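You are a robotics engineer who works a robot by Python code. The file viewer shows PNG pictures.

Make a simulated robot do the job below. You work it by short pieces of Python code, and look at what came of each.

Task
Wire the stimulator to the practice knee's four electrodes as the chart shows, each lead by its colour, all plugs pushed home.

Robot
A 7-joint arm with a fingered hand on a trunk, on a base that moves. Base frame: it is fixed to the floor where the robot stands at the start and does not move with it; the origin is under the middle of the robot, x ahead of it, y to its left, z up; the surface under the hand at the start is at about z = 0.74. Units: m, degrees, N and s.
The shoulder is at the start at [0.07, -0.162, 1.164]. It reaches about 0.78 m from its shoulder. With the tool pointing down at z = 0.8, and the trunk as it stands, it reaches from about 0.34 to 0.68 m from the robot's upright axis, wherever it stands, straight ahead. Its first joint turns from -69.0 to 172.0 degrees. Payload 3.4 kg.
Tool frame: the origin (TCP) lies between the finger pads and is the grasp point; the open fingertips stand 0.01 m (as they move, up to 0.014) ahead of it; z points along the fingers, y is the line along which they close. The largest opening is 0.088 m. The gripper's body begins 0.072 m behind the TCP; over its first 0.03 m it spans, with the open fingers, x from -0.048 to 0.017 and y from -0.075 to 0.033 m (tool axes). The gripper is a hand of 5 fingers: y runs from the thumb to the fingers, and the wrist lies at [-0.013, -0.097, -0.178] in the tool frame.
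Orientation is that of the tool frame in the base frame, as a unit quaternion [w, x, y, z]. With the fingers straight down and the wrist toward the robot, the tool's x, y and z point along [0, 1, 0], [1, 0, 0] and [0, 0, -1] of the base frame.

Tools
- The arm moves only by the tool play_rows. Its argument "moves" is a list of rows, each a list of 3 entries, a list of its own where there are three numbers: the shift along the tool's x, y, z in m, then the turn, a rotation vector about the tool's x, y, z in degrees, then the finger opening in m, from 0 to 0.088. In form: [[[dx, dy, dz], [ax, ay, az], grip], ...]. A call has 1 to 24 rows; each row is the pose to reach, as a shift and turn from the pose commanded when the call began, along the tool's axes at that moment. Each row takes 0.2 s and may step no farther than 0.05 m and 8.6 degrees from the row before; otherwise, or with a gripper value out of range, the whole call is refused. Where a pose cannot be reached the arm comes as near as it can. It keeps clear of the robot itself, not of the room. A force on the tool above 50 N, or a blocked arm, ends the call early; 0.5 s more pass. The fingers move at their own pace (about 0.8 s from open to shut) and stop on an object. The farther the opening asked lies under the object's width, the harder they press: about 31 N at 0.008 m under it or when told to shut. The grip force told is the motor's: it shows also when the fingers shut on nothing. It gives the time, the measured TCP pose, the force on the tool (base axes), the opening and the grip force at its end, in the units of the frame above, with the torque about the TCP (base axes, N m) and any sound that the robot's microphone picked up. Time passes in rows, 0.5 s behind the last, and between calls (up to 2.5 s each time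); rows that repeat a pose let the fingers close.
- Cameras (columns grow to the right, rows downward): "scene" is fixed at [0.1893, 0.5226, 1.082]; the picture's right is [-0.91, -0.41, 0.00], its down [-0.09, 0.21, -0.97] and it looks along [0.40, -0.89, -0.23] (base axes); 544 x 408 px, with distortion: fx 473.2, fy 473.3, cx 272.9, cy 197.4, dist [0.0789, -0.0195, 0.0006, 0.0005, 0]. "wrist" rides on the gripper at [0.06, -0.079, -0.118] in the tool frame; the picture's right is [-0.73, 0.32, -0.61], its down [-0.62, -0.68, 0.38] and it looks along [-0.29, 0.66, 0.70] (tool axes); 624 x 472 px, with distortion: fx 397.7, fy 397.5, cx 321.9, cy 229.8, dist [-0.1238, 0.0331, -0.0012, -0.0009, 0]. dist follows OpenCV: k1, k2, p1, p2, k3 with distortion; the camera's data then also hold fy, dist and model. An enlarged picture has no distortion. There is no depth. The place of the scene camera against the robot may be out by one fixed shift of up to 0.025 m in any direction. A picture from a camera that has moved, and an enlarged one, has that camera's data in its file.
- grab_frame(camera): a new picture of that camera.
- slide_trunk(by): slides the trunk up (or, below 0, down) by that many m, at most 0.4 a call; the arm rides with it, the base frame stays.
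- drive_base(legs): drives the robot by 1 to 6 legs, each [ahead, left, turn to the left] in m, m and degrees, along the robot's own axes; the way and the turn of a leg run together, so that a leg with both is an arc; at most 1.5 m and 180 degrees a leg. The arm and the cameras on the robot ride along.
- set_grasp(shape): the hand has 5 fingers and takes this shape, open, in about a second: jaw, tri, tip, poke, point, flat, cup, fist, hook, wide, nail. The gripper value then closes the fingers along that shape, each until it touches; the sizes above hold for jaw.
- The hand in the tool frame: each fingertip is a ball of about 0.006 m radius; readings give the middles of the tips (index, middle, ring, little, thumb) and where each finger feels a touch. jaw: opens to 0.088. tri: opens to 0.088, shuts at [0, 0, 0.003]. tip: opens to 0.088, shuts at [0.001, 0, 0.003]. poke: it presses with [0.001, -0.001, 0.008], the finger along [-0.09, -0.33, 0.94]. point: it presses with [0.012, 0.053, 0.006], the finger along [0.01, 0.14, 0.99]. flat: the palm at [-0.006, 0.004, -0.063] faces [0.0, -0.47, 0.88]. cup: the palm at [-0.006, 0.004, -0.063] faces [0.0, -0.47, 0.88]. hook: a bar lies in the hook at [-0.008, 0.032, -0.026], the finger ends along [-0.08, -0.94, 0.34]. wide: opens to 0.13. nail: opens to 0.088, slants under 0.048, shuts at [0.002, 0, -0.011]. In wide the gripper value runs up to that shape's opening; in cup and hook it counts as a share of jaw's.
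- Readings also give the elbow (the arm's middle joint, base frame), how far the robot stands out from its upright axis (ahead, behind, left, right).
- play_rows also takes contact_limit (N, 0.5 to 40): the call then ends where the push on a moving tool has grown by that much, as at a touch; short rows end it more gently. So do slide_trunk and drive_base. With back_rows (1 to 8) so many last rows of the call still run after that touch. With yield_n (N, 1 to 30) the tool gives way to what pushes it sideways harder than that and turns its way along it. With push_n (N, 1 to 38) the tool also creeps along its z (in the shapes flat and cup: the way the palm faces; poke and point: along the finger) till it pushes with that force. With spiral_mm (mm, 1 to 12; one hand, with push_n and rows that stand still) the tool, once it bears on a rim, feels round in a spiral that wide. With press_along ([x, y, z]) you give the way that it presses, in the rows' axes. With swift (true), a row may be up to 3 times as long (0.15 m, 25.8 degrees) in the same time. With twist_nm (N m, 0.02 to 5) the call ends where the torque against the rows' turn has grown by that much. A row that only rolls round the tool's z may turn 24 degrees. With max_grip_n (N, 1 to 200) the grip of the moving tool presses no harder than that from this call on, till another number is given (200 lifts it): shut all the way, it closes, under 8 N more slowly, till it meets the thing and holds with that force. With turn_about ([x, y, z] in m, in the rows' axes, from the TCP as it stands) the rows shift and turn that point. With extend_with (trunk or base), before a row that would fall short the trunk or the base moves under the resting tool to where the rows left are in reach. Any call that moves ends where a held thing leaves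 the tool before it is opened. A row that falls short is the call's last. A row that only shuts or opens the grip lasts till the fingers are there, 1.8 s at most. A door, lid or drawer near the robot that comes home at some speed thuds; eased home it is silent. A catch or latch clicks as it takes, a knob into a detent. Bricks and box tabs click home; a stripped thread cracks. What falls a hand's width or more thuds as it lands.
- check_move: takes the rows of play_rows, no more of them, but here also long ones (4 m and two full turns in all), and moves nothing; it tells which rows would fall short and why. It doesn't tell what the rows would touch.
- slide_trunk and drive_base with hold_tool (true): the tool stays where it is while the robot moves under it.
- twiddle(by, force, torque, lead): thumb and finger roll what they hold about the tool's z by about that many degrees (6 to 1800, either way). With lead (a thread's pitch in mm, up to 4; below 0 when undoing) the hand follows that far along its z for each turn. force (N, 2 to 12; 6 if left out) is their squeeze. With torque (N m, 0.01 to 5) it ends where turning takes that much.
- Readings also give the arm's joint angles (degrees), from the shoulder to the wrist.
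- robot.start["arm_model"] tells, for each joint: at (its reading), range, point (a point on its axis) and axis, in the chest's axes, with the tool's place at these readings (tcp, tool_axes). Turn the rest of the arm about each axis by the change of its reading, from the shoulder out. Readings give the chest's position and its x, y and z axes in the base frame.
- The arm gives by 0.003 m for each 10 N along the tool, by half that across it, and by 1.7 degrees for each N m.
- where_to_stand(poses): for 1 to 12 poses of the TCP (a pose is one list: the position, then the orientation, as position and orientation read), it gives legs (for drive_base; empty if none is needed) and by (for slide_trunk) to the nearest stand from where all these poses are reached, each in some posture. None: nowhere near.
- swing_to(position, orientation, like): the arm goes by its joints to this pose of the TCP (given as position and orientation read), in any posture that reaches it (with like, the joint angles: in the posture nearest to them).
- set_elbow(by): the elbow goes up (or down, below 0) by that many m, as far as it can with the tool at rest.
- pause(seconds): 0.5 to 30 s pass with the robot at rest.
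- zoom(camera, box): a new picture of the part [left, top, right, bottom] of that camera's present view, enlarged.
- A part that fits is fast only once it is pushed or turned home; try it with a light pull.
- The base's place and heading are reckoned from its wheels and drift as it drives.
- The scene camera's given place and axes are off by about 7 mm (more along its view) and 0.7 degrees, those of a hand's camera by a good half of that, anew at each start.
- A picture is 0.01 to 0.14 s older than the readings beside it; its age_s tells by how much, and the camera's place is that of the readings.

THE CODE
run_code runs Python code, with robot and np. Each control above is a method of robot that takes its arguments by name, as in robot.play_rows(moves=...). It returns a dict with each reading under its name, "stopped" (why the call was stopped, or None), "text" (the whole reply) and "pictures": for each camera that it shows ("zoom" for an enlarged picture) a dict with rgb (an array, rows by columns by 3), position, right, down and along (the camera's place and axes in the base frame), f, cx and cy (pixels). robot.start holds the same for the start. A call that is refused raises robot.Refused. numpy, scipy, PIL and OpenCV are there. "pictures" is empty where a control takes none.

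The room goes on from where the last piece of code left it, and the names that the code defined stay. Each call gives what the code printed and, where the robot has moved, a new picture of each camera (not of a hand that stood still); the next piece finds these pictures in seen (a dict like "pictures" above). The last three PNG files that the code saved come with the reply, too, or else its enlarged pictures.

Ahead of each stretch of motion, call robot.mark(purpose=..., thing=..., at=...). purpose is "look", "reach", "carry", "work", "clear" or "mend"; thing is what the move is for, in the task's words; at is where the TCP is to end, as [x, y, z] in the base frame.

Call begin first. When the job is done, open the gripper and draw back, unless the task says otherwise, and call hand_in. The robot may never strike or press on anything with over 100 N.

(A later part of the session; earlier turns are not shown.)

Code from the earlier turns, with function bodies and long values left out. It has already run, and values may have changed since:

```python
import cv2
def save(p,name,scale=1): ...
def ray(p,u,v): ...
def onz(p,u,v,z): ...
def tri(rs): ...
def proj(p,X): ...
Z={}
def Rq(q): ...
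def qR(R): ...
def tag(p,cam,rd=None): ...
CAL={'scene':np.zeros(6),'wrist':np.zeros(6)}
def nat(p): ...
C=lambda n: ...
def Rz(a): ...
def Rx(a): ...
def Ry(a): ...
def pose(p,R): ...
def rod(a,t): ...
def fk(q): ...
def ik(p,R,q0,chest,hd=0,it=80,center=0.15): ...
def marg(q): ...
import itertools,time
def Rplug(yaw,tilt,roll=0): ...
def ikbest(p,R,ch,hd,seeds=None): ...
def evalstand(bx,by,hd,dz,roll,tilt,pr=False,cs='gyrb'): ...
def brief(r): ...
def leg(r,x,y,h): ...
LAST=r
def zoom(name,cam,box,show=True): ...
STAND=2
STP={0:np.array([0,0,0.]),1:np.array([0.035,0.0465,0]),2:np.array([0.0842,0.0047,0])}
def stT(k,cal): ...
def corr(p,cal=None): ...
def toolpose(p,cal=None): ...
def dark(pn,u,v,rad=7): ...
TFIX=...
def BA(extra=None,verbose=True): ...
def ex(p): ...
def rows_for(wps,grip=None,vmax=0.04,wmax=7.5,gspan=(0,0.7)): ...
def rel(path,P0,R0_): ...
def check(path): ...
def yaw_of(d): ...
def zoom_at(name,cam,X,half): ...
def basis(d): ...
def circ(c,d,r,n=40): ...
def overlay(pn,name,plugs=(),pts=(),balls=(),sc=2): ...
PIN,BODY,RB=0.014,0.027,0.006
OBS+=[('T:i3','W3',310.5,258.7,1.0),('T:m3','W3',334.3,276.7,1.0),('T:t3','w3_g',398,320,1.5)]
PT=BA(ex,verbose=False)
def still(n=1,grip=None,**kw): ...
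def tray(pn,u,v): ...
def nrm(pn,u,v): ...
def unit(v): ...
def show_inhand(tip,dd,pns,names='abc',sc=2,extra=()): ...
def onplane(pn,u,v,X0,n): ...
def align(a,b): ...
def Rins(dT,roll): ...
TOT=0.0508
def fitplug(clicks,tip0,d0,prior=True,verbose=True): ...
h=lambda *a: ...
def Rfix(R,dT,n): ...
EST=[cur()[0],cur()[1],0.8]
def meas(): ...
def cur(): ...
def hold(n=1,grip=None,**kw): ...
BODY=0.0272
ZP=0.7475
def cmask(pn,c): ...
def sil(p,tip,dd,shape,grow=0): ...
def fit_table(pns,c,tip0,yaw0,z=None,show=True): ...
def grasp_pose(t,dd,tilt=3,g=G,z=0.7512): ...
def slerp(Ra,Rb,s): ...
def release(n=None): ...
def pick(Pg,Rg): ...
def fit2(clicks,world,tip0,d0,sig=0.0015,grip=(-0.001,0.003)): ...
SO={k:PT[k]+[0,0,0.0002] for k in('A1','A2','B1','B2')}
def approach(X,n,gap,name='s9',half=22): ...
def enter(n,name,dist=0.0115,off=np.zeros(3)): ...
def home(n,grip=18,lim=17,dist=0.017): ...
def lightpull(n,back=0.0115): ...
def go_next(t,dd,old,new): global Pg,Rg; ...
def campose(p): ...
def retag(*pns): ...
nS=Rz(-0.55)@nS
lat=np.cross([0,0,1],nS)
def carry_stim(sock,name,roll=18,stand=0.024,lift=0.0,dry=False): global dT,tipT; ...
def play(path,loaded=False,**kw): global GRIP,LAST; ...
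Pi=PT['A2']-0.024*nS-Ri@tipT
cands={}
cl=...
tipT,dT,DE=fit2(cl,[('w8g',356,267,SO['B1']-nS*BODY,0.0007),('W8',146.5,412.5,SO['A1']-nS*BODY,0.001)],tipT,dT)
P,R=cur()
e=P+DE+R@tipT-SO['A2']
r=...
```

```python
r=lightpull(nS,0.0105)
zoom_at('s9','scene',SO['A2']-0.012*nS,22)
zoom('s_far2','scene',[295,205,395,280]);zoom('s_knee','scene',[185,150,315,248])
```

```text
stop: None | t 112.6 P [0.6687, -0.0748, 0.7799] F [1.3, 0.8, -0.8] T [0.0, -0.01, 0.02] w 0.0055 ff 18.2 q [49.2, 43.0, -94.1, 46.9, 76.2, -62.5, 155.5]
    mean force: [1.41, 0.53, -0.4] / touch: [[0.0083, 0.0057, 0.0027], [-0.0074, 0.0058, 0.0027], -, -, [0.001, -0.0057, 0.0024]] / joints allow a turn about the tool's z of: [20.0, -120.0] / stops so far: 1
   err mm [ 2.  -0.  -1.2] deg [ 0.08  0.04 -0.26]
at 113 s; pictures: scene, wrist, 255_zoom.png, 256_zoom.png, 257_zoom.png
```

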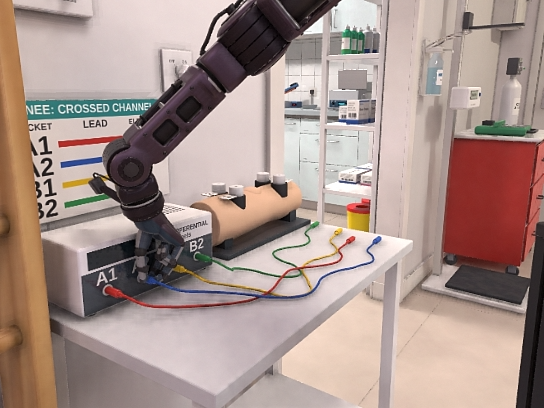

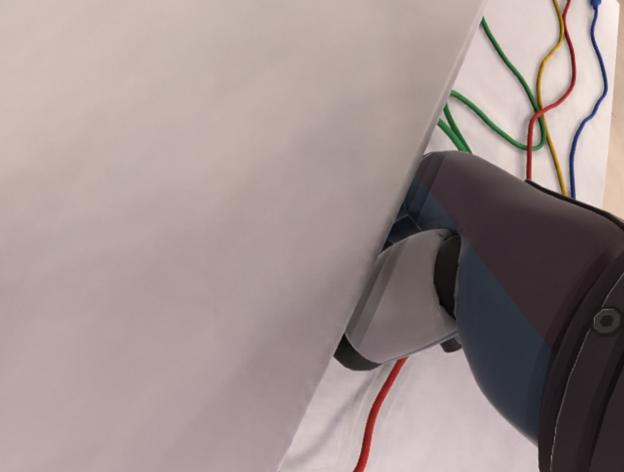

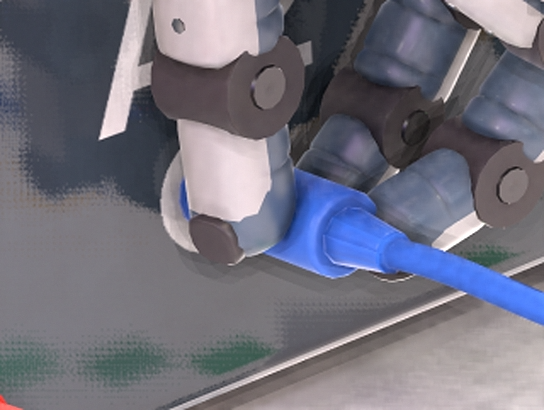

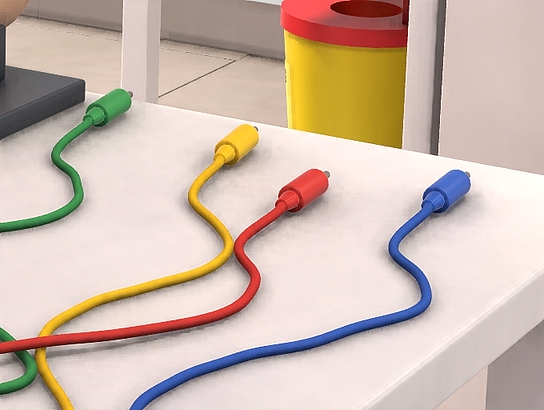

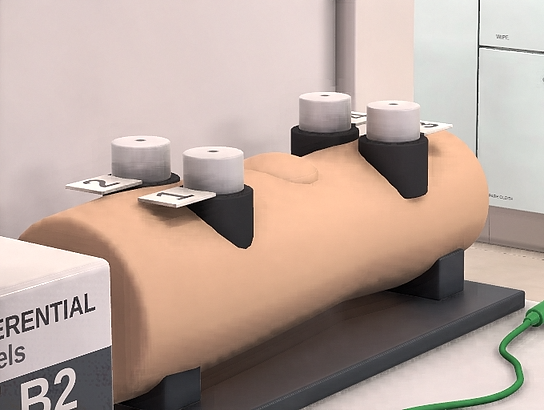

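```python
FAR={}
for c,(u,v),(u2,v2) in [('g',(130,93),(84,123)),('y',(256,128),(217,161)),('r',(328,173),(280,207)),('b',(468,173),(427,208))]:
    t=onz(C('s_far2'),u,v,ZP);b=onz(C('s_far2'),u2,v2,ZP);print(c,t,b,np.linalg.norm(t-b),yaw_of(t-b))
    FAR[c]=fit_table(['s_far2'],c,t,yaw_of(t-b),show=False)
overlay('s_far2','a.png',list(FAR.values()),sc=2)
print('edge',onz(C('s_far2'),140,102,0.7415),onz(C('s_far2'),400,150,0.7415))
EL={k:PT[k].copy() for k in('E1','E2')}
EL['E3']=onz(C('s_el34'),309,108.5,PT['E1'][2]);EL['E4']=onz(C('s_el34'),160.5,90,PT['E1'][2]);print(EL)
nK=unit(EL['E2']-EL['E1']);nK[2]=0;lK=np.cross([0,0,1],nK);print(nK,unit(EL['E1']-EL['E3']))
p=C('s_el12');vd=unit(np.r_[(EL['E1']-p['position'])[:2],0])
print('cap r',np.linalg.norm(onplane('s_el12',414,132,EL['E1'],vd)-onplane('s_el12',302,132,EL['E1'],vd))/2,'cap bottom',onplane('s_el12',414,198,EL['E1'],vd)[2])
mid=(EL['E1']+EL['E2'])/2
print('crest',onplane('s_el12',295,183,mid,nK),onplane('s_el12',470,130,mid,nK),onplane('s_el12',110,222,mid,nK),onplane('s_el34',420,166,mid,nK))
# lead length, blue, from the first scene picture
m=cmask('S0','b')>0.5;m[:235]=False;m[:,:200]=False;m[:,385:]=False
from scipy import ndimage
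lab,nl=ndimage.label(m,np.ones((3,3)));m=lab==np.argmax(np.bincount(lab.ravel())[1:])+1
X=np.array([onz(C('S0'),u,v,0.7435) for v,u in np.argwhere(m)]);ax_=unit([0.12,0.99,0]);s=X@ax_
bins=np.arange(PT['bback']@ax_,np.array([0.452,0.017,0])@ax_,0.015);cc=[PT['bback']]+[X[(s>=b)&(s<b+0.015)].mean(0) for b in bins if ((s>=b)&(s<b+0.015)).any()]
print('cable',np.linalg.norm(np.diff(np.array(cc)[:,:2],axis=0),axis=1).sum(),cc[-1])
```

```text
g [ 0.5584 -0.625   0.7475] [ 0.5611 -0.5678  0.7475] 0.05725680736252427 177.31513264508908
g tip [ 0.5588 -0.624   0.7475] yaw 178.0 score -2.5
y [ 0.487  -0.5944  0.7475] [ 0.4882 -0.5379  0.7475] 0.056494514659136824 178.79551556585042
y tip [ 0.4871 -0.5927  0.7475] yaw 179.0 score -2.96
r [ 0.4394 -0.5419  0.7475] [ 0.4455 -0.4876  0.7475] 0.05464325505075824 173.65219401440166
r tip [ 0.4401 -0.541   0.7475] yaw 173.8 score -3.05
b [ 0.3843 -0.5682  0.7475] [ 0.3897 -0.5127  0.7475] 0.05574982988178202 174.48467747203188
b tip [ 0.3846 -0.5654  0.7475] yaw 174.4 score -2.93
edge [ 0.5556 -0.6321  0.7415] [ 0.4233 -0.6085  0.7415]
{'E1': array([ 0.6666, -0.3746,  0.8797]), 'E2': array([ 0.715 , -0.3831,  0.8798]), 'E3': array([ 0.638 , -0.5441,  0.8797]), 'E4': array([ 0.687 , -0.5523,  0.8797])}
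[ 0.9848 -0.1736  0.    ] [0.1665 0.986  0.    ]
cap r 0.015683571874572127 cap bottom 0.8594788269008485
crest [ 0.6905 -0.3806  0.8605] [ 0.6761 -0.4624  0.8622] [ 0.704  -0.3042  0.8636] [ 0.6445 -0.6417  0.8461]
cable 0.5477641610350362 [0.4577 0.016  0.7435]
at 113 s; pictures: a.png
```

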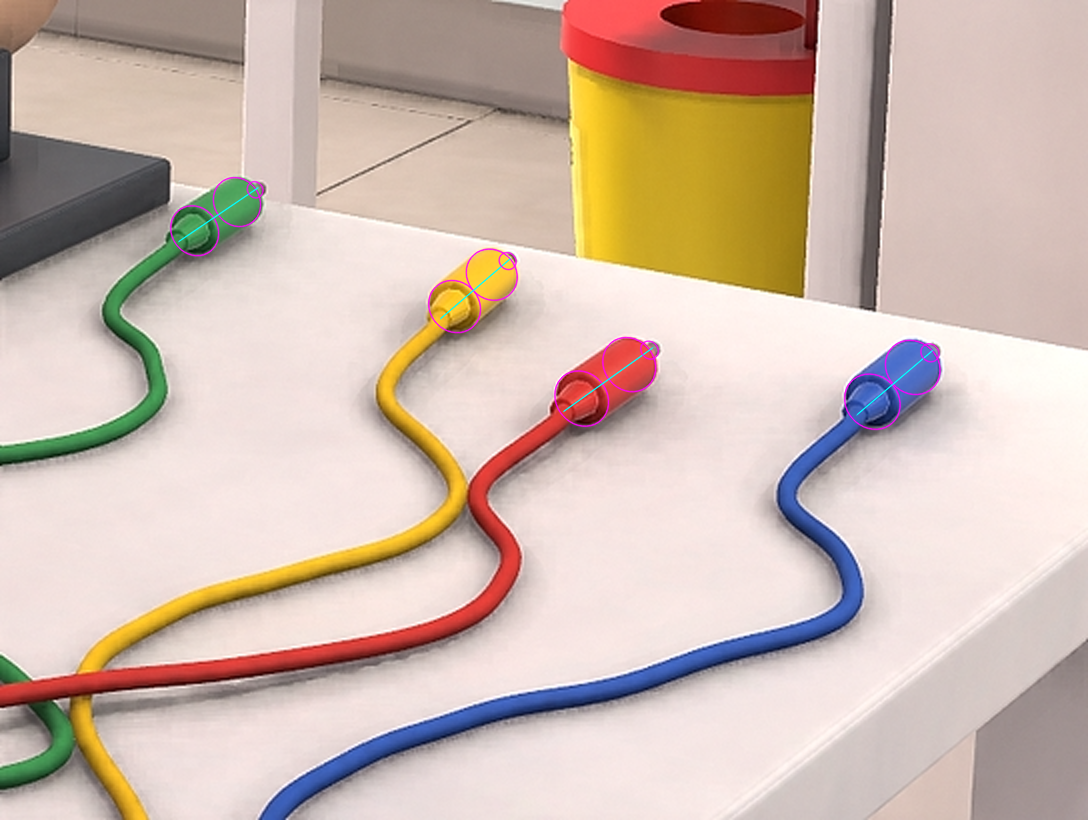

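```python
pts=[(465,762),(420,720),(385,705),(340,707),(290,697),(258,670),(240,600),(225,540),(215,480),(185,440),(150,415),(80,402),(0,394)]
X=np.array([onz(C('W0'),u/2,v/2,0.7435) for u,v in pts]);print(X[0],X[-1],np.linalg.norm(np.diff(X,axis=0),axis=1).sum(),np.linalg.norm(X[0]-X[-1]))
UP=np.array([0,0,1.])
def Rel(dT,psi):
    z=np.cos(np.radians(psi))*nK+np.sin(np.radians(psi))*lK;z=unit(z)
    return np.stack([UP,np.cross(z,UP),z],1)@align(dT,[-1,0,0])
def far_pose(t,dd,tilt=12,g=0.0205,z=0.7515):
    R=Rplug(yaw_of(-dd),-tilt);P=t-dd*(PIN+g)-dd*0.003*np.sin(np.radians(tilt))+R[:,1]*0.0003;P[2]=z;return P,R
dF=np.array([-np.cos(np.radians(12)),0,np.sin(np.radians(12))]);tF=np.array([0,-0.001,0.003])+dF*0.0345
PLAN=[('y','E2',55),('r','E1',30),('b','E4',45),('g','E3',25)]
def evalknee(bx,by,hd,dz,pr=False):
    ch=np.array([bx,by,1.1625+dz]);w=99;seed=[[30,50,-80,90,20,-50,100],[20,50,-40,90,60,-50,20]]
    for c,e,psi in PLAN:
        P,R=far_pose(*FAR[c]);m,q,el,wr=ikbest(P,R,ch,hd,seed[:1]);w=min(w,m)
        if pr: print(' grasp',c,q.round(),round(m,1),el.round(2))
        R=Rel(dF,psi);m,q2,el,wr=ikbest(EL[e]-R@tF,R,ch,hd,[q,seed[1]]);w=min(w,m)
        if pr: print('    ins',e,q2.round(),round(m,1),el.round(2),wr.round(2))
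    return float(w)
res=[]
for (bx,by),hd,dz in itertools.product([(0.10,-0.1),(0.08,-0.18),(0.06,-0.26),(0.04,-0.34),(0.0,-0.26)],[-25,-5,15],[-0.08,0.0,0.08,0.16]):
    res.append((round(evalknee(bx,by,hd,dz),1),bx,by,hd,dz))
res.sort(reverse=True);print(res[:30])
evalknee(*res[0][1:],True)
```

```text
[ 0.3901 -0.5147  0.7435] [ 0.4072 -0.2283  0.7435] 0.3310295788804781 0.28693174892118634
[(30.1, 0.1, -0.1, -25, 0.0), (27.6, 0.1, -0.1, 15, 0.0), (23.7, 0.1, -0.1, -25, -0.08), (23.5, 0.1, -0.1, -5, 0.0), (22.9, 0.1, -0.1, 15, 0.08), (20.5, 0.08, -0.18, -25, 0.0), (19.0, 0.1, -0.1, -5, 0.08), (18.4, 0.08, -0.18, 15, 0.0), (18.3, 0.1, -0.1, 15, -0.08), (17.7, 0.1, -0.1, -5, -0.08), (16.8, 0.08, -0.18, -25, 0.08), (14.7, 0.08, -0.18, 15, 0.16), (12.6, 0.08, -0.18, -5, 0.0), (12.2, 0.08, -0.18, 15, 0.08), (11.9, 0.0, -0.26, -5, 0.0), (11.5, 0.08, -0.18, -25, -0.08), (10.7, 0.0, -0.26, 15, 0.0), (9.3, 0.06, -0.26, -25, 0.08), (9.1, 0.06, -0.26, 15, 0.0), (8.5, 0.06, -0.26, -25, 0.0), (8.2, 0.0, -0.26, 15, 0.16), (7.7, 0.08, -0.18, -5, -0.08), (7.4, 0.06, -0.26, -5, 0.0), (6.5, 0.08, -0.18, -5, 0.16), (6.5, 0.08, -0.18, -5, 0.08), (6.1, 0.0, -0.26, 15, -0.08), (5.8, 0.08, -0.18, 15, -0.08), (5.6, 0.06, -0.26, -5, 0.08), (4.2, 0.0, -0.26, -25, 0.0), (3.7, 0.0, -0.26, -25, -0.08)]
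 grasp y [ 61.  53. -95.  86.  37. -32.  36.] 48.8 [ 0.17 -0.56  1.06]
    ins E2 [ 44.  21. -49.  67.  55.  -9.  72.] 43.8 [ 0.26 -0.45  0.96] [ 0.52 -0.44  0.94]
 grasp r [ 53.  57. -89. 104.  20. -47.  54.] 34.4 [ 0.13 -0.56  1.05]
    ins E1 [ 24.  12. -35.  92. -26. -38. 131.] 35.4 [ 0.21 -0.38  0.89] [ 0.47 -0.35  0.94]
 grasp b [ 49.  67. -89. 109.  17. -41.  55.] 35.0 [ 0.08 -0.57  1.07]
    ins E4 [  69.   34. -101.   50.   75.   19.   97.] 30.1 [ 0.26 -0.52  1.06] [ 0.49 -0.58  0.94]
 grasp g [ 67.  39. -99.  60.  61. -25.  16.] 40.1 [ 0.24 -0.53  1.06]
    ins E3 [ 24.  16. -10.  83.   7. -24.  95.] 39.4 [ 0.19 -0.41  0.9 ] [ 0.44 -0.5   0.94]
at 113 s; pictures: none, as the robot has not moved
```

```python
res=[]
for (bx,by),hd,dz in itertools.product([(0.085,0.005),(0.1,-0.04),(0.1,-0.08)],[-30,-15,0,15],[-0.08,-0.03,0.02]):
    res.append((round(evalknee(bx,by,hd,dz),1),bx,by,hd,dz))
res.sort(reverse=True);print(res)
evalknee(0.1,-0.04,-10,-0.03,True)
```

```text
[(35.7, 0.1, -0.04, 0, -0.03), (31.2, 0.1, -0.04, -15, -0.08), (29.3, 0.1, -0.04, 0, -0.08), (28.3, 0.1, -0.08, -30, -0.08), (27.9, 0.1, -0.08, -15, 0.02), (27.7, 0.1, -0.08, 0, -0.03), (26.4, 0.1, -0.08, 15, -0.03), (26.3, 0.1, -0.04, -15, -0.03), (26.0, 0.1, -0.08, 0, 0.02), (25.6, 0.1, -0.08, -15, -0.03), (25.4, 0.1, -0.08, 15, 0.02), (24.7, 0.1, -0.04, 15, -0.08), (23.4, 0.1, -0.08, -15, -0.08), (22.3, 0.1, -0.08, -30, -0.03), (21.1, 0.1, -0.08, 0, -0.08), (20.2, 0.1, -0.08, 15, -0.08), (20.2, 0.085, 0.005, 0, -0.08), (18.8, 0.1, -0.04, 15, -0.03), (13.9, 0.1, -0.04, -30, -0.08), (10.6, 0.085, 0.005, 15, -0.08), (8.8, 0.1, -0.04, 15, 0.02), (8.8, 0.1, -0.04, -15, 0.02), (7.1, 0.085, 0.005, 15, -0.03), (2.9, 0.085, 0.005, 0, -0.03), (0.0, 0.1, -0.04, 0, 0.02), (-1.0, 0.1, -0.04, -30, -0.03),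 (-1.7, 0.1, -0.08, -30, 0.02), (-5.4, 0.085, 0.005, -15, -0.03), (-5.9, 0.085, 0.005, -15, -0.08), (-6.2, 0.085, 0.005, 0, 0.02), (-8.8, 0.1, -0.04, -30, 0.02), (-11.7, 0.085, 0.005, -30, -0.08), (-14.0, 0.085, 0.005, -30, -0.03), (-14.1, 0.085, 0.005, -15, 0.02), (-21.2, 0.085, 0.005, -30, 0.02), (-42.4, 0.085, 0.005, 15, 0.02)]
 grasp y [ 58.  76. -92.  86.  51. -22.  26.] 54.8 [ 0.18 -0.51  1.08]
    ins E2 [ 31.  38. -23.  76.  74. -18.  52.] 56.0 [ 0.26 -0.42  0.93] [ 0.52 -0.44  0.94]
 grasp r [ 46.  81. -84. 105.  24. -34.  57.] 38.7 [ 0.14 -0.51  1.08]
    ins E1 [ 14.   9.   7. 103.   4. -37.  87.] 32.3 [ 0.23 -0.28  0.84] [ 0.47 -0.35  0.94]
 grasp b [ 38.  90. -83. 108.  15. -25.  65.] 36.5 [ 0.11 -0.52  1.11]
    ins E4 [  72.   57. -106.   51.   65.   25.  115.] 31.1 [ 0.28 -0.48  1.07] [ 0.49 -0.58  0.94]
 grasp g [ 66.  62. -97.  61.  83. -21.  -4.] 41.4 [ 0.25 -0.49  1.06]
    ins E3 [ 16.  28.  14.  86.  30. -28.  77.] 51.4 [ 0.21 -0.38  0.88] [ 0.44 -0.5   0.94]
at 113 s; pictures: none, as the robot has not moved
```

```python
P,R=cur();Rt=Rplug(30,-8);Pt=np.array([0.595,-0.115,0.90]);Rm=slerp(R,Rt,[0.2])
wp=[(P-R[:,2]*0.03-nS*0.006,R),(P-nS*0.04+[0,-0.015,0.075],Rm[0]),(Pt,Rt)]
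txt=check(rows_for(wp,vmax=0.035));print(txt)
if txt.startswith('every'):
    robot.mark(purpose='clear',thing='blue plug in socket A2',at=Pt.round(3).tolist())
    release()
    r=play(rows_for(wp,vmax=0.035,grip=0.024))
    zoom('s_sock3','scene',[90,230,220,327])
```

```text
every row is in reach
fingertips at the last pose, as now bent (base frame): [[0.598, -0.104, 0.894], [0.606, -0.116, 0.897], [0.598, -0.128, 0.956], [0.601, -0.137, 0.962], [0.586, -0.12, 0.897]]
stop: None | t 114.3 P [0.6683, -0.0752, 0.78] F [-0.1, 0.1, 0.5] T [0.02, 0.02, -0.01] w 0.0232 ff 0.1 q [49.2, 43.1, -94.1, 47.0, 76.2, -62.5, 155.5]
    mean force: [0.43, 0.01, -0.02] / joints allow a turn about the tool's z of: [20.0, -120.0] / stops so far: 1
   err mm [ 1.6 -0.4 -1.1] deg [-0.15  0.1  -0.37]
stop: None | t 118.9 P [0.5931, -0.1158, 0.899] F [0.9, -0.1, 0.9] T [-0.01, 0.01, -0.05] w 0.0232 ff 0.0 q [63.7, 83.7, -120.2, 112.4, -4.3, -38.1, 96.3]
    joints allow a turn about the tool's z of: [50.0, -30.0] / stops so far: 1
   err mm [-1.9 -0.8 -1. ] deg [ 0.04 -0.37 -0.15]
at 119 s; pictures: scene, wrist, 262_zoom.png
```

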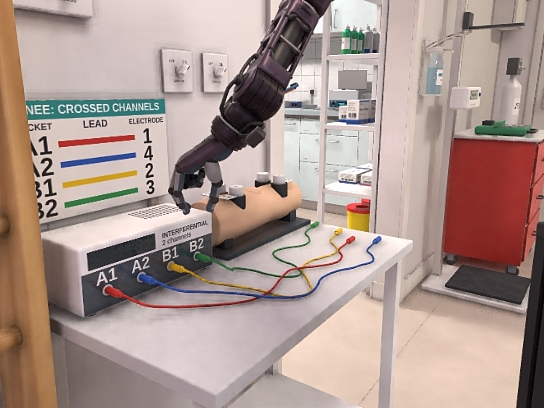

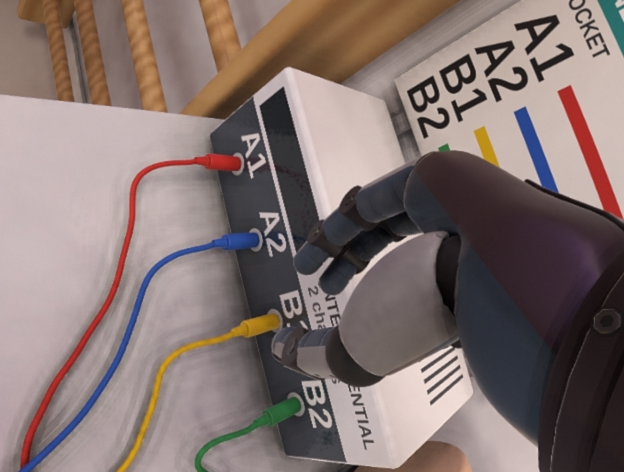

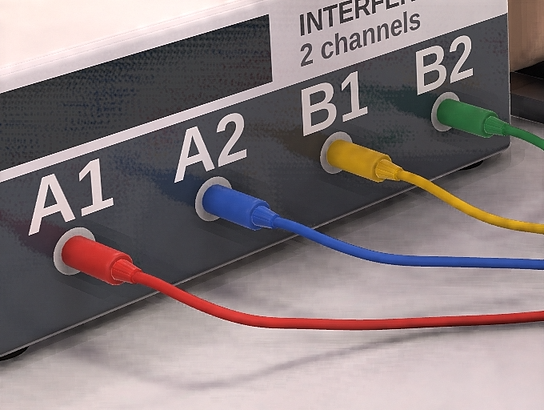

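```python
Pg,Rg=far_pose(*FAR['y'])
robot.mark(purpose='reach',thing='yellow lead, electrode-end plug',at=Pg.round(3).tolist())
L=leg(LAST,0.095,-0.05,0);print(L)
r=robot.drive_base(legs=[L]);brief(r);LAST=r;print(r['robot x, y, heading'])
if not r['stopped']:
    r=robot.slide_trunk(by=-0.185,hold_tool=True);brief(r);LAST=r;print(r['robot x, y, heading'],r['chest position'],r['elbow'])
EST[:]=[*meas(),1.0]
```

```text
[-0.0063779639613611334, -0.05641281734883702, -35.4]
stop: None | t 121.1 P [0.4422, -0.4424, 0.899] F [-0.5, 0.6, -0.1] T [-0.02, 0.02, 0.02] w 0.0232 ff 0.1 q [63.7, 83.7, -120.2, 112.5, -4.3, -38.2, 96.4]
    stops so far: 1
[0.0979, -0.0465, -0.1]
stop: None | t 126.2 P [0.4417, -0.4424, 0.8994] F [0.4, -0.2, -0.5] T [-0.01, -0.01, 0.0] w 0.0232 ff 0.1 q [83.5, 104.8, -104.7, 132.7, 41.7, -50.7, 49.4]
    out of reach, approached as far as the arm can: row 1 / stops so far: 1
[0.098, -0.0465, -0.1] [0.0983, -0.0517, 1.1586] [0.1169, -0.5166, 1.1585]
at 126 s; pictures: scene, wrist
```

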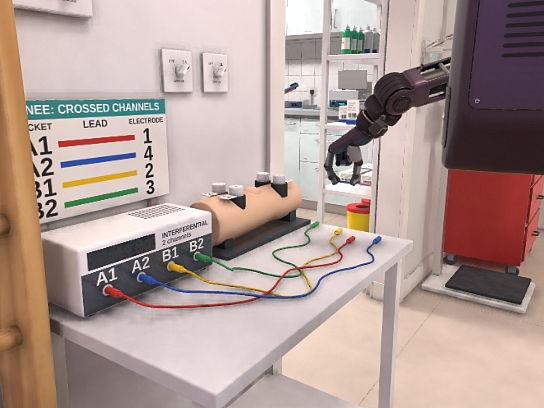

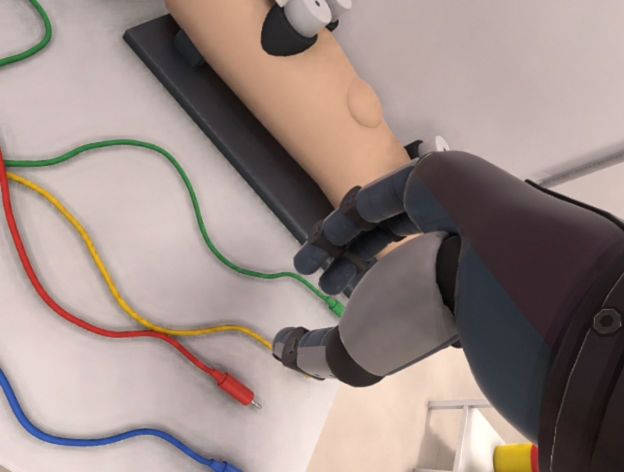

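```python
STAND=3;STP[3]=np.array([0.098,-0.0465,0])
zoom('w10_e','wrist',[260,0,460,151]);zoom('w10_p','wrist',[185,330,315,428]);zoom('s10_h','scene',[310,130,390,190]);zoom('w10_c','wrist',[100,10,220,101])
retag('w10_e','w10_p','s10_h','w10_c');ft10=np.array(LAST['fingertips'])
save(Z['w10_e'],'a.png',2);save(Z['w10_p'],'b.png',1);save(Z['s10_h'],'c.png',2)
```

```text
at 126 s; pictures: a.png, b.png, c.png
```

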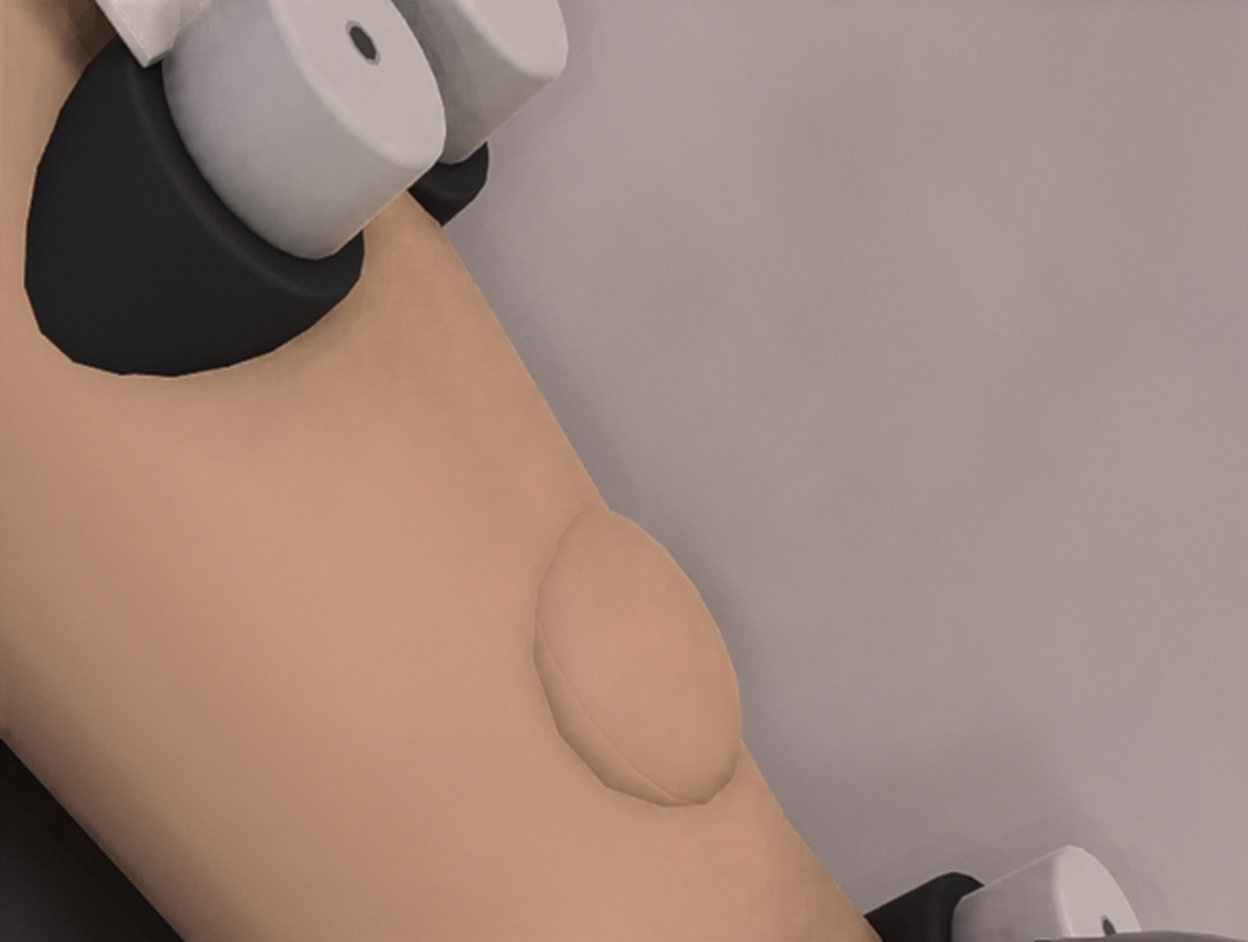

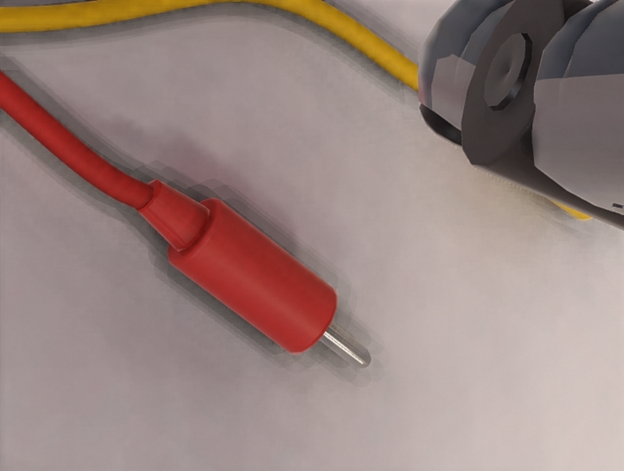

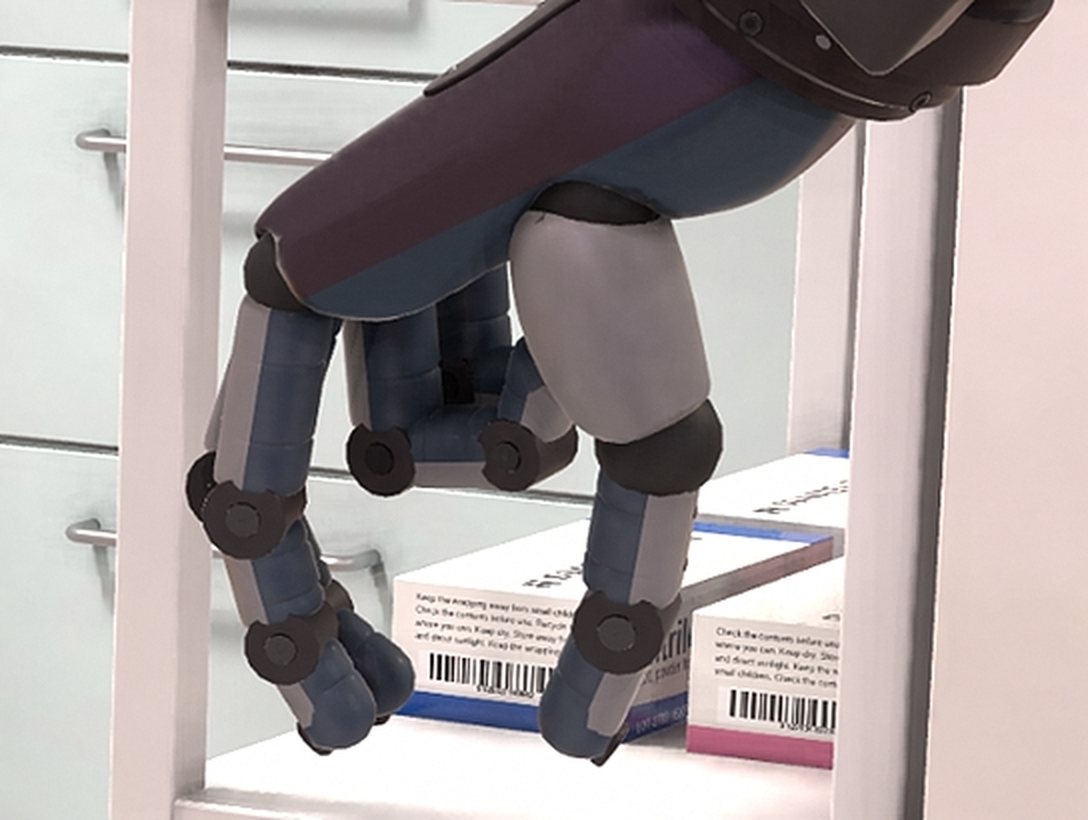

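```python
print(proj(C('w10_e'),np.array([EL['E1'],EL['E3'],EL['E4']])) if False else '')
REF=3;CAL['st2']=np.zeros(3)
TFIX.update({'i10':ft10[0],'m10':ft10[1],'t10':ft10[4]})
OBS+=[('E1','w10_e',*dark('w10_e',181,21,10),0.4),('E1','s_knee',*dark('s_knee',213,152,5),0.3),('E2','s_knee',*dark('s_knee',141,140,5),0.3),
('E3','s_el34',*dark('s_el34',309,108.5,12),0.3),('E4','s_el34',*dark('s_el34',160.5,90,12),0.3),
('frt','w10_p',369,365,0.5),('frt','s_far2',327.5,174,0.6),('frb','w10_p',148,196,0.6),('frb','s_far2',281,206,0.6),
('T:i10','s10_h',168,356,0.5),('T:m10','s10_h',189,338.5,0.6),('T:t10','s10_h',289,360,0.5)]
OBS+=[('E3','s_knee',*dark('s_knee',393,104,5),0.5),('E4','s_knee',*dark('s_knee',325,96,5),0.5)]
import inspect
_tri=tri
def tri(rs):
    o=np.array([r[0] for r in rs])
    if np.ptp(o,axis=0).max()<0.01: a,dd=rs[0];return a+dd*(0.88-a[2])/dd[2],[0]
    return _tri(rs)
def ex(p):
    zs=[p[k][2] for k in ['gtip','ytip','gback','yback','rback','bback','ngt','nyt','ngb','nyb','frt','frb']]
    s=[p[k] for k in ('A1','A2','B1','B2')];E=[p['E%d'%i] for i in (1,2,3,4)]
    a=E[1]-E[0];b=E[2]-E[0]
    return [(np.mean(zs)-0.7465)/0.001]+[(z-np.mean(zs))/0.0007 for z in zs]+[(e[2]-E[0][2])/0.0002 for e in E[1:]]+[(s[0][2]-s[3][2])/0.0002]+list((s[0]-2*s[1]+s[2])/0.0002)+list((s[1]-2*s[2]+s[3])/0.0002)+list((E[3]-E[2]-a)/0.0003)+[a@unit(b)/0.0003]
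CAL0={k:v.copy() for k,v in CAL.items()}
PT3=BA(ex)
print(proj(C('w10_e'),np.array([PT3['E1'],PT3['E3'],PT3['E4']]))*2)
```

```text
cal [ 0.0132 -0.0071 -0.0028] [ 0.2441  0.1047 -0.3641] [ 0.0021 -0.0016 -0.0094] [ 0.0224 -0.1262  0.2305] [array([ 0.0022, -0.0022, -0.001 ]), array([ 0.0042, -0.    ,  0.0026]), array([ 0.0014, -0.0003, -0.0065])] cost 17.6
A1 [ 0.6972 -0.0182  0.7768] [2.1 1.5 0.6]
A2 [ 0.6835 -0.0807  0.7768] [1.8 1.4 0.6]
B1 [ 0.6697 -0.1432  0.7768] [1.5 1.3 0.6]
B2 [ 0.6558 -0.2057  0.7768] [1.3 1.1 0.6]
E1 [ 0.6663 -0.379   0.8791] [0.9 0.9 0.8]
E2 [ 0.715  -0.3878  0.8791] [1.  1.1 0.8]
E3 [ 0.6362 -0.5472  0.8791] [1.4 2.5 0.8]
E4 [ 0.685  -0.5559  0.8791] [1.5 2.3 0.8]
bback [ 0.3881 -0.5169  0.747 ] [1.1 1.5 0.9]
frb [ 0.4434 -0.4896  0.7472] [0.6 0.8 0.9]
frt [ 0.4368 -0.541   0.7472] [0.7 1.  0.9]
gback [ 0.5568 -0.5381  0.7469] [1.4 1.2 0.9]
gtip [ 0.5487 -0.5883  0.7471] [1.6 1.3 0.9]
ngb [ 0.6502 -0.012   0.7475] [2.1 1.5 0.8]
ngt [0.6593 0.0378 0.7471] [2.3 1.5 0.7]
nyb [ 0.5722 -0.01    0.7475] [2.1 1.5 0.8]
nyt [0.5801 0.0401 0.7473] [2.3 1.5 0.7]
rback [ 0.4435 -0.5348  0.7468] [1.2 1.4 0.9]
yback [ 0.4888 -0.5389  0.7469] [1.3 1.3 0.9]
ytip [ 0.4803 -0.5883  0.7472] [1.4 1.4 0.9]
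[]
[[ 362.229    41.4855]
 [1066.6841 1094.4549]
 [1116.3558  932.6611]]
at 126 s; pictures: none, as the robot has not moved
```

```python
OBS+=[('E4','w10_e',554.5,465,0.8)]
PT3=BA(ex,verbose=False);EL={k:PT3[k] for k in('E1','E2','E3','E4')};print(EL)
nK=unit(np.r_[(EL['E2']-EL['E1']+EL['E4']-EL['E3'])[:2],0]);lK=np.cross(UP,nK);ZP=0.747
zoom('s_fy','scene',[318,215,368,253])
u,v=proj(C('s_fy'),FAR['y'][0])[0]
FAR['y']=fit_table(['s_fy'],'y',FAR['y'][0]+[0,-0.004,0],178,show=False);overlay('s_fy','c.png',[FAR['y']],sc=1)
t,dd=FAR['y'];Pg,Rg=far_pose(t,dd)
robot.mark(purpose='reach',thing='yellow lead, electrode-end plug',at=Pg.round(3).tolist())
r=robot.slide_trunk(by=-0.03);brief(r);LAST=r;EST[:]=[*meas(),1.0]
wp=[(Pg+[-0.003,0.012,0.055],Rg),(Pg+[0,0,0.016],Rg)]
txt=check(rows_for(wp,vmax=0.035));print(txt)
def hover_views(t,dd):
    zoom_at('w_h','wrist',Pg-dd*0.004,70);zoom_at('s_h','scene',Pg+[0,0,0.008],25);retag('w_h','s_h')
    overlay('w_h','a.png',[(t,dd)],sc=1);P,R=cur();overlay('s_h','b.png',[(t,dd)],balls=P+np.array(LAST['fingertips'])@R.T,sc=1)
if txt.startswith('every'):
    r=play(rows_for(wp,vmax=0.035,grip=0.026));hover_views(t,dd)
```

```text
{'E1': array([ 0.6663, -0.3789,  0.8791]), 'E2': array([ 0.7151, -0.3878,  0.8791]), 'E3': array([ 0.6358, -0.5457,  0.8791]), 'E4': array([ 0.6846, -0.5545,  0.8791])}
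y tip [ 0.4844 -0.5941  0.747 ] yaw 178.2 score -3.04
stop: None | t 127.2 P [0.4403, -0.4408, 0.8702] F [0.0, -0.2, 0.0] T [0.0, 0.0, -0.03] w 0.0232 ff 0.1 q [84.3, 104.7, -105.7, 132.6, 41.2, -50.7, 49.6]
    stops so far: 1
every row is in reach
fingertips at the last pose, as now bent (base frame): [[0.505, -0.553, 0.761], [0.504, -0.568, 0.765], [0.48, -0.57, 0.817], [0.479, -0.578, 0.824], [0.468, -0.56, 0.764]]
stop: None | t 129.0 P [0.4845, -0.5609, 0.7655] F [0.2, -0.2, -0.5] T [0.01, 0.03, 0.0] w 0.0243 ff 0.1 q [72.7, 90.4, -112.8, 94.1, 40.7, -19.3, 42.4]
    joints allow a turn about the tool's z of: [0.0, 0.0] / stops so far: 1
   err mm [-1.3 -1.9 -2. ] deg [-0.02  0.14  0.02]
at 129 s; pictures: scene, wrist, c.png, a.png, b.png
```

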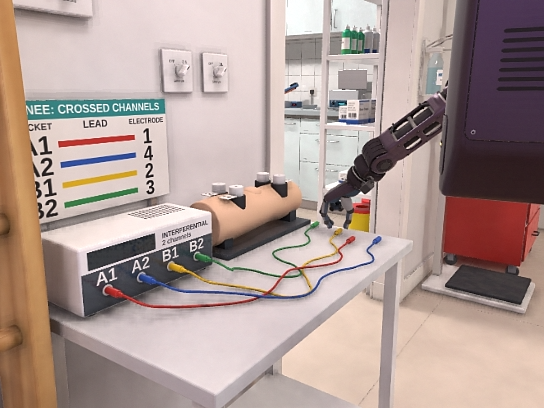

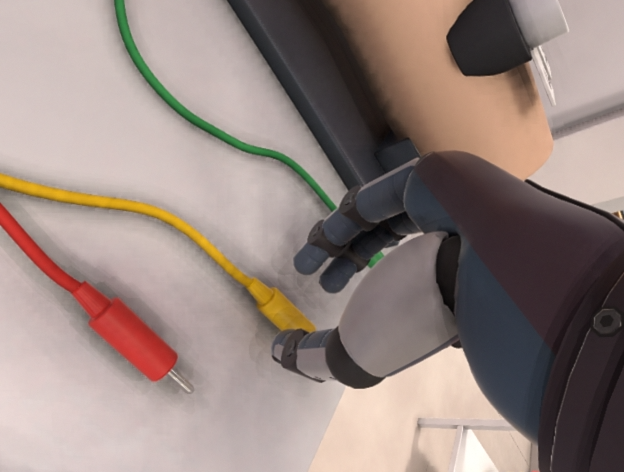

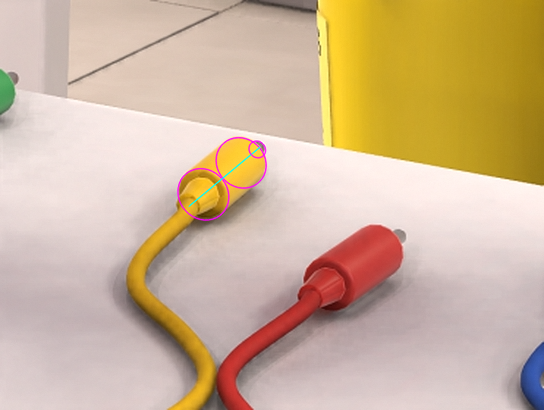

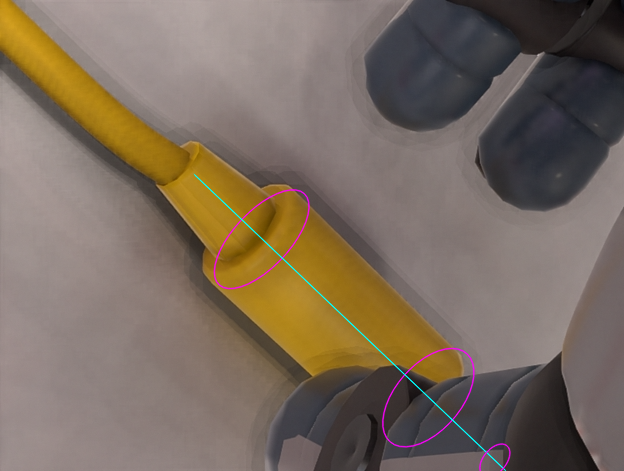

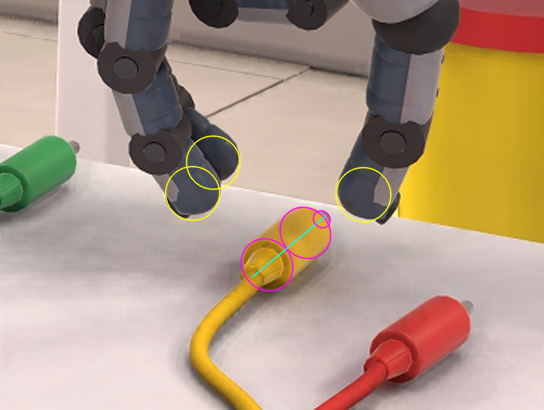

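```python
Z['W11']=tag(dict(seen['wrist']),'wrist',LAST);Z['W11']['stand']=STAND;retag('W11')
zoom('s_fg','scene',[290,208,340,246])
FAR['g']=fit_table(['s_fg'],'g',FAR['g'][0]+[-0.002,-0.002,0],178,show=False);overlay('s_fg','a.png',[FAR['g']],sc=2)
t,dd=FAR['g'];Pg,Rg=far_pose(t,dd);print('TCP',Pg)
ZT=ZP-0.006
cb=onz(C('s_knee'),524,307,ZT);print('plate corner',cb,'top',onplane('s_knee',524,291,cb,lK)[2],'n from TCP',(cb-Pg)@nK)
for u,v in [(230,5),(290,100),(345,185)]: print('plate edge',(onz(C('W11'),u,v,ZT)-Pg)@nK)
mid=(EL['E3']+EL['E4'])/2;print('knee axis n from TCP',(mid-Pg)@nK)
# knee's lower/front outline in the wrist picture against candidate radii
im=cv2.resize(Z['W11']['rgb'],None,fx=2,fy=2)
for rad,col in ((0.045,(255,0,0)),(0.05,(0,0,255))):
    for s in (0.0,-0.06,0.06):
        c=mid+lK*s;c[2]=0.857-rad
        cv2.polylines(im,[(proj(C('W11'),circ(c,lK,rad))*2).astype(np.int32)],False,col,1)
save(im,'b.png')
```

```text
g tip [ 0.5558 -0.6256  0.747 ] yaw 177.2 score -2.64
TCP [ 0.5578 -0.5905  0.7515]
plate corner [ 0.5777 -0.6232  0.741 ] top 0.7514338747337346 n from TCP 0.025470798686003136
plate edge 0.025207730029579184
plate edge 0.02400948376435431
plate edge 0.024733355243956392
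knee axis n from TCP 0.09351485663074602
at 129 s; pictures: a.png, b.png
```

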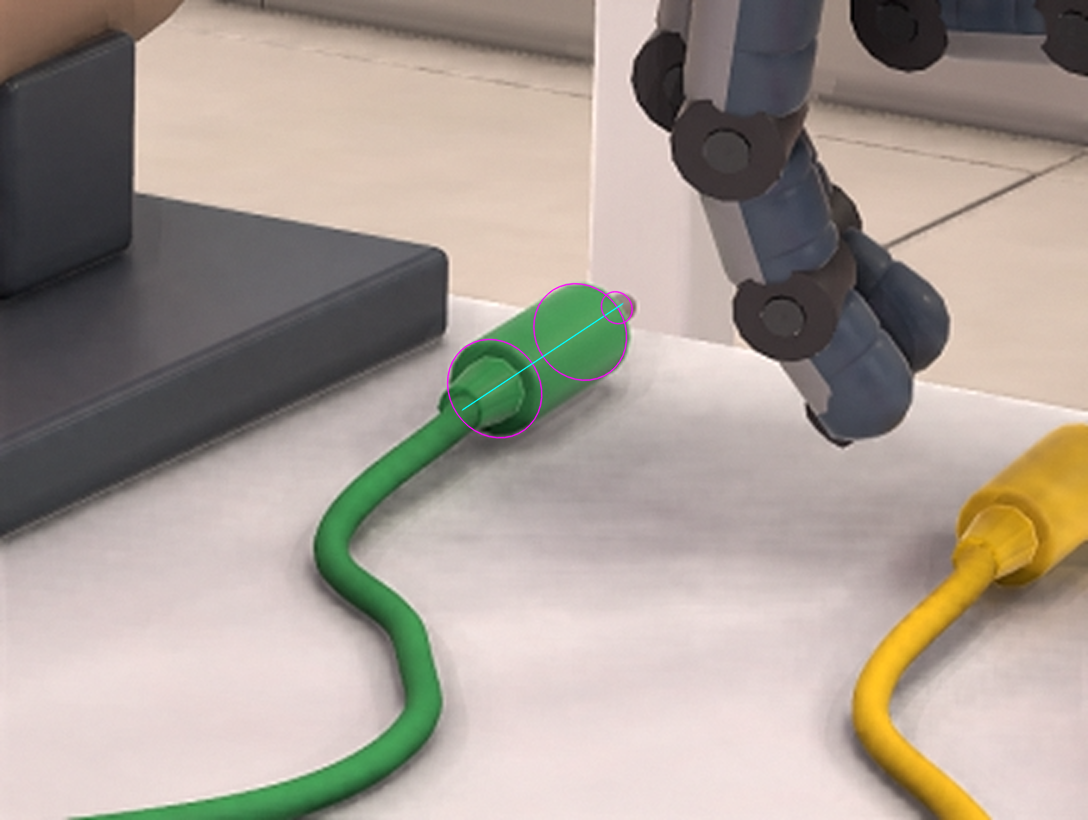

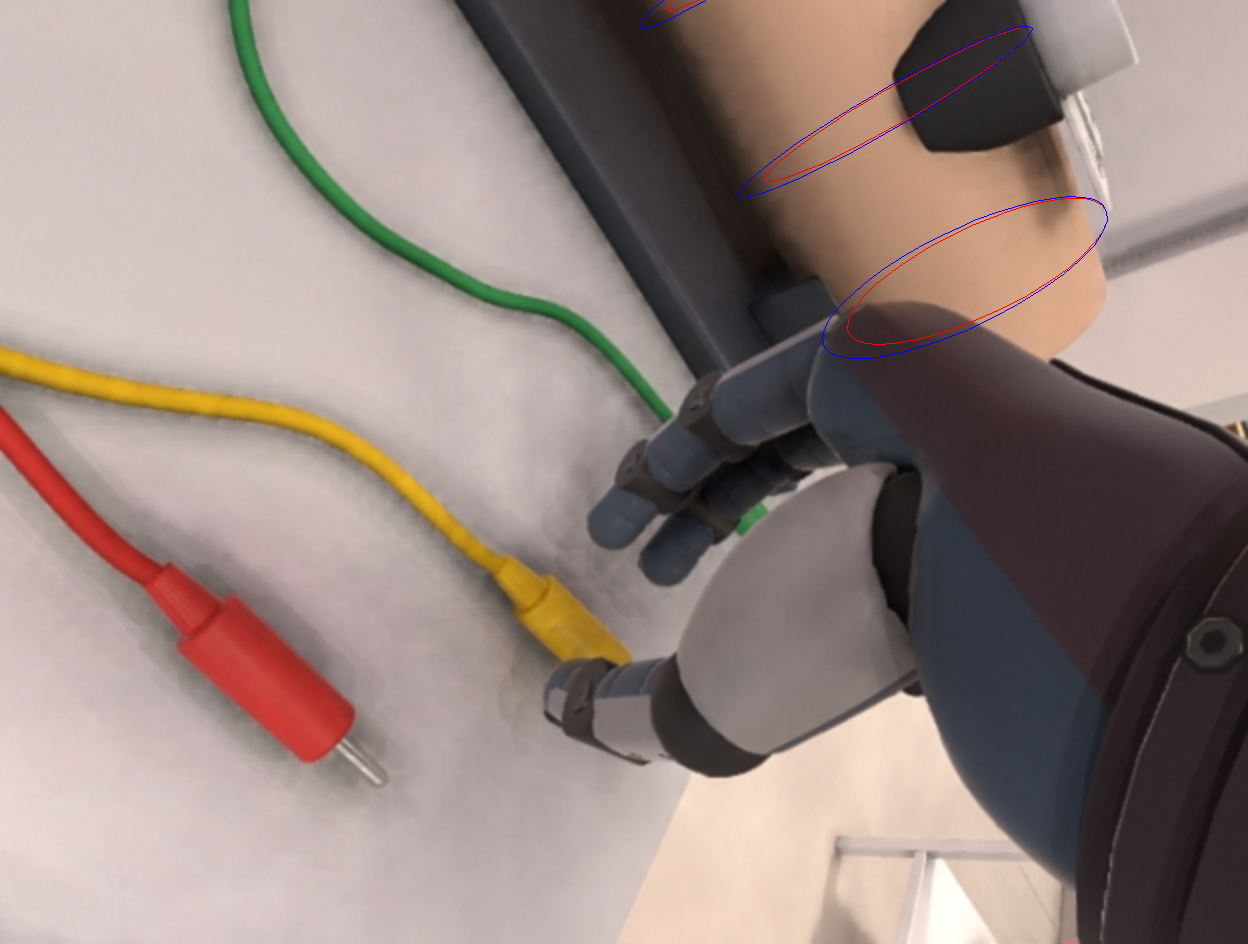

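```python
Pg=Pg-Rg[:,1]*0.002
robot.mark(purpose='reach',thing='green lead, electrode-end plug',at=Pg.round(3).tolist())
P,R=cur()
wp=[((P+Pg)/2*[1,1,0]+[0,0,0.777],slerp(R,Rg,[0.5])[0]),(Pg+[-0.002,0,0.019],Rg),(Pg+[0,0,0.015],Rg)]
def carry_wp(P,R,e,psi,gap=0.016):
    Ri=Rel(dF,psi);Pi=EL[e]+UP*gap-Ri@tF;Rm=slerp(R,Ri,[0.3,0.85])
    back=-nK*0.04
    return [(P*[1,1,0]+back*0.6+[0,0.01,0.85],Rm[0]),(Pi+back+[0,0,0.012],Rm[1]),(Pi,Ri)]
wp2=carry_wp(Pg,Rg,'E3',25)
txt=check(rows_for(wp+[(Pg,Rg)]+wp2+[(wp2[-1][0]-UP*0.04,wp2[-1][1])],vmax=0.035));print(txt)
if txt.startswith('every'):
    r=play(rows_for(wp,vmax=0.025,grip=0.019));hover_views(t,dd)
```

```text
every row is in reach
fingertips at the last pose, as now bent (base frame): [[0.644, -0.563, 0.897], [0.641, -0.565, 0.883], [0.584, -0.554, 0.88], [0.577, -0.555, 0.872], [0.632, -0.528, 0.89]]
stop: None | t 131.0 P [0.5575, -0.5891, 0.7685] F [-0.1, -0.3, -0.4] T [0.02, -0.01, 0.0] w 0.0175 ff 0.1 q [74.0, 77.8, -111.1, 73.5, 71.9, -17.5, 14.8]
    joints allow a turn about the tool's z of: [0.0, 0.0] / stops so far: 1
   err mm [1.7 1.3 2. ] deg [-0.1  -0.04  0.02]
at 131 s; pictures: scene, wrist, a.png, b.png
```

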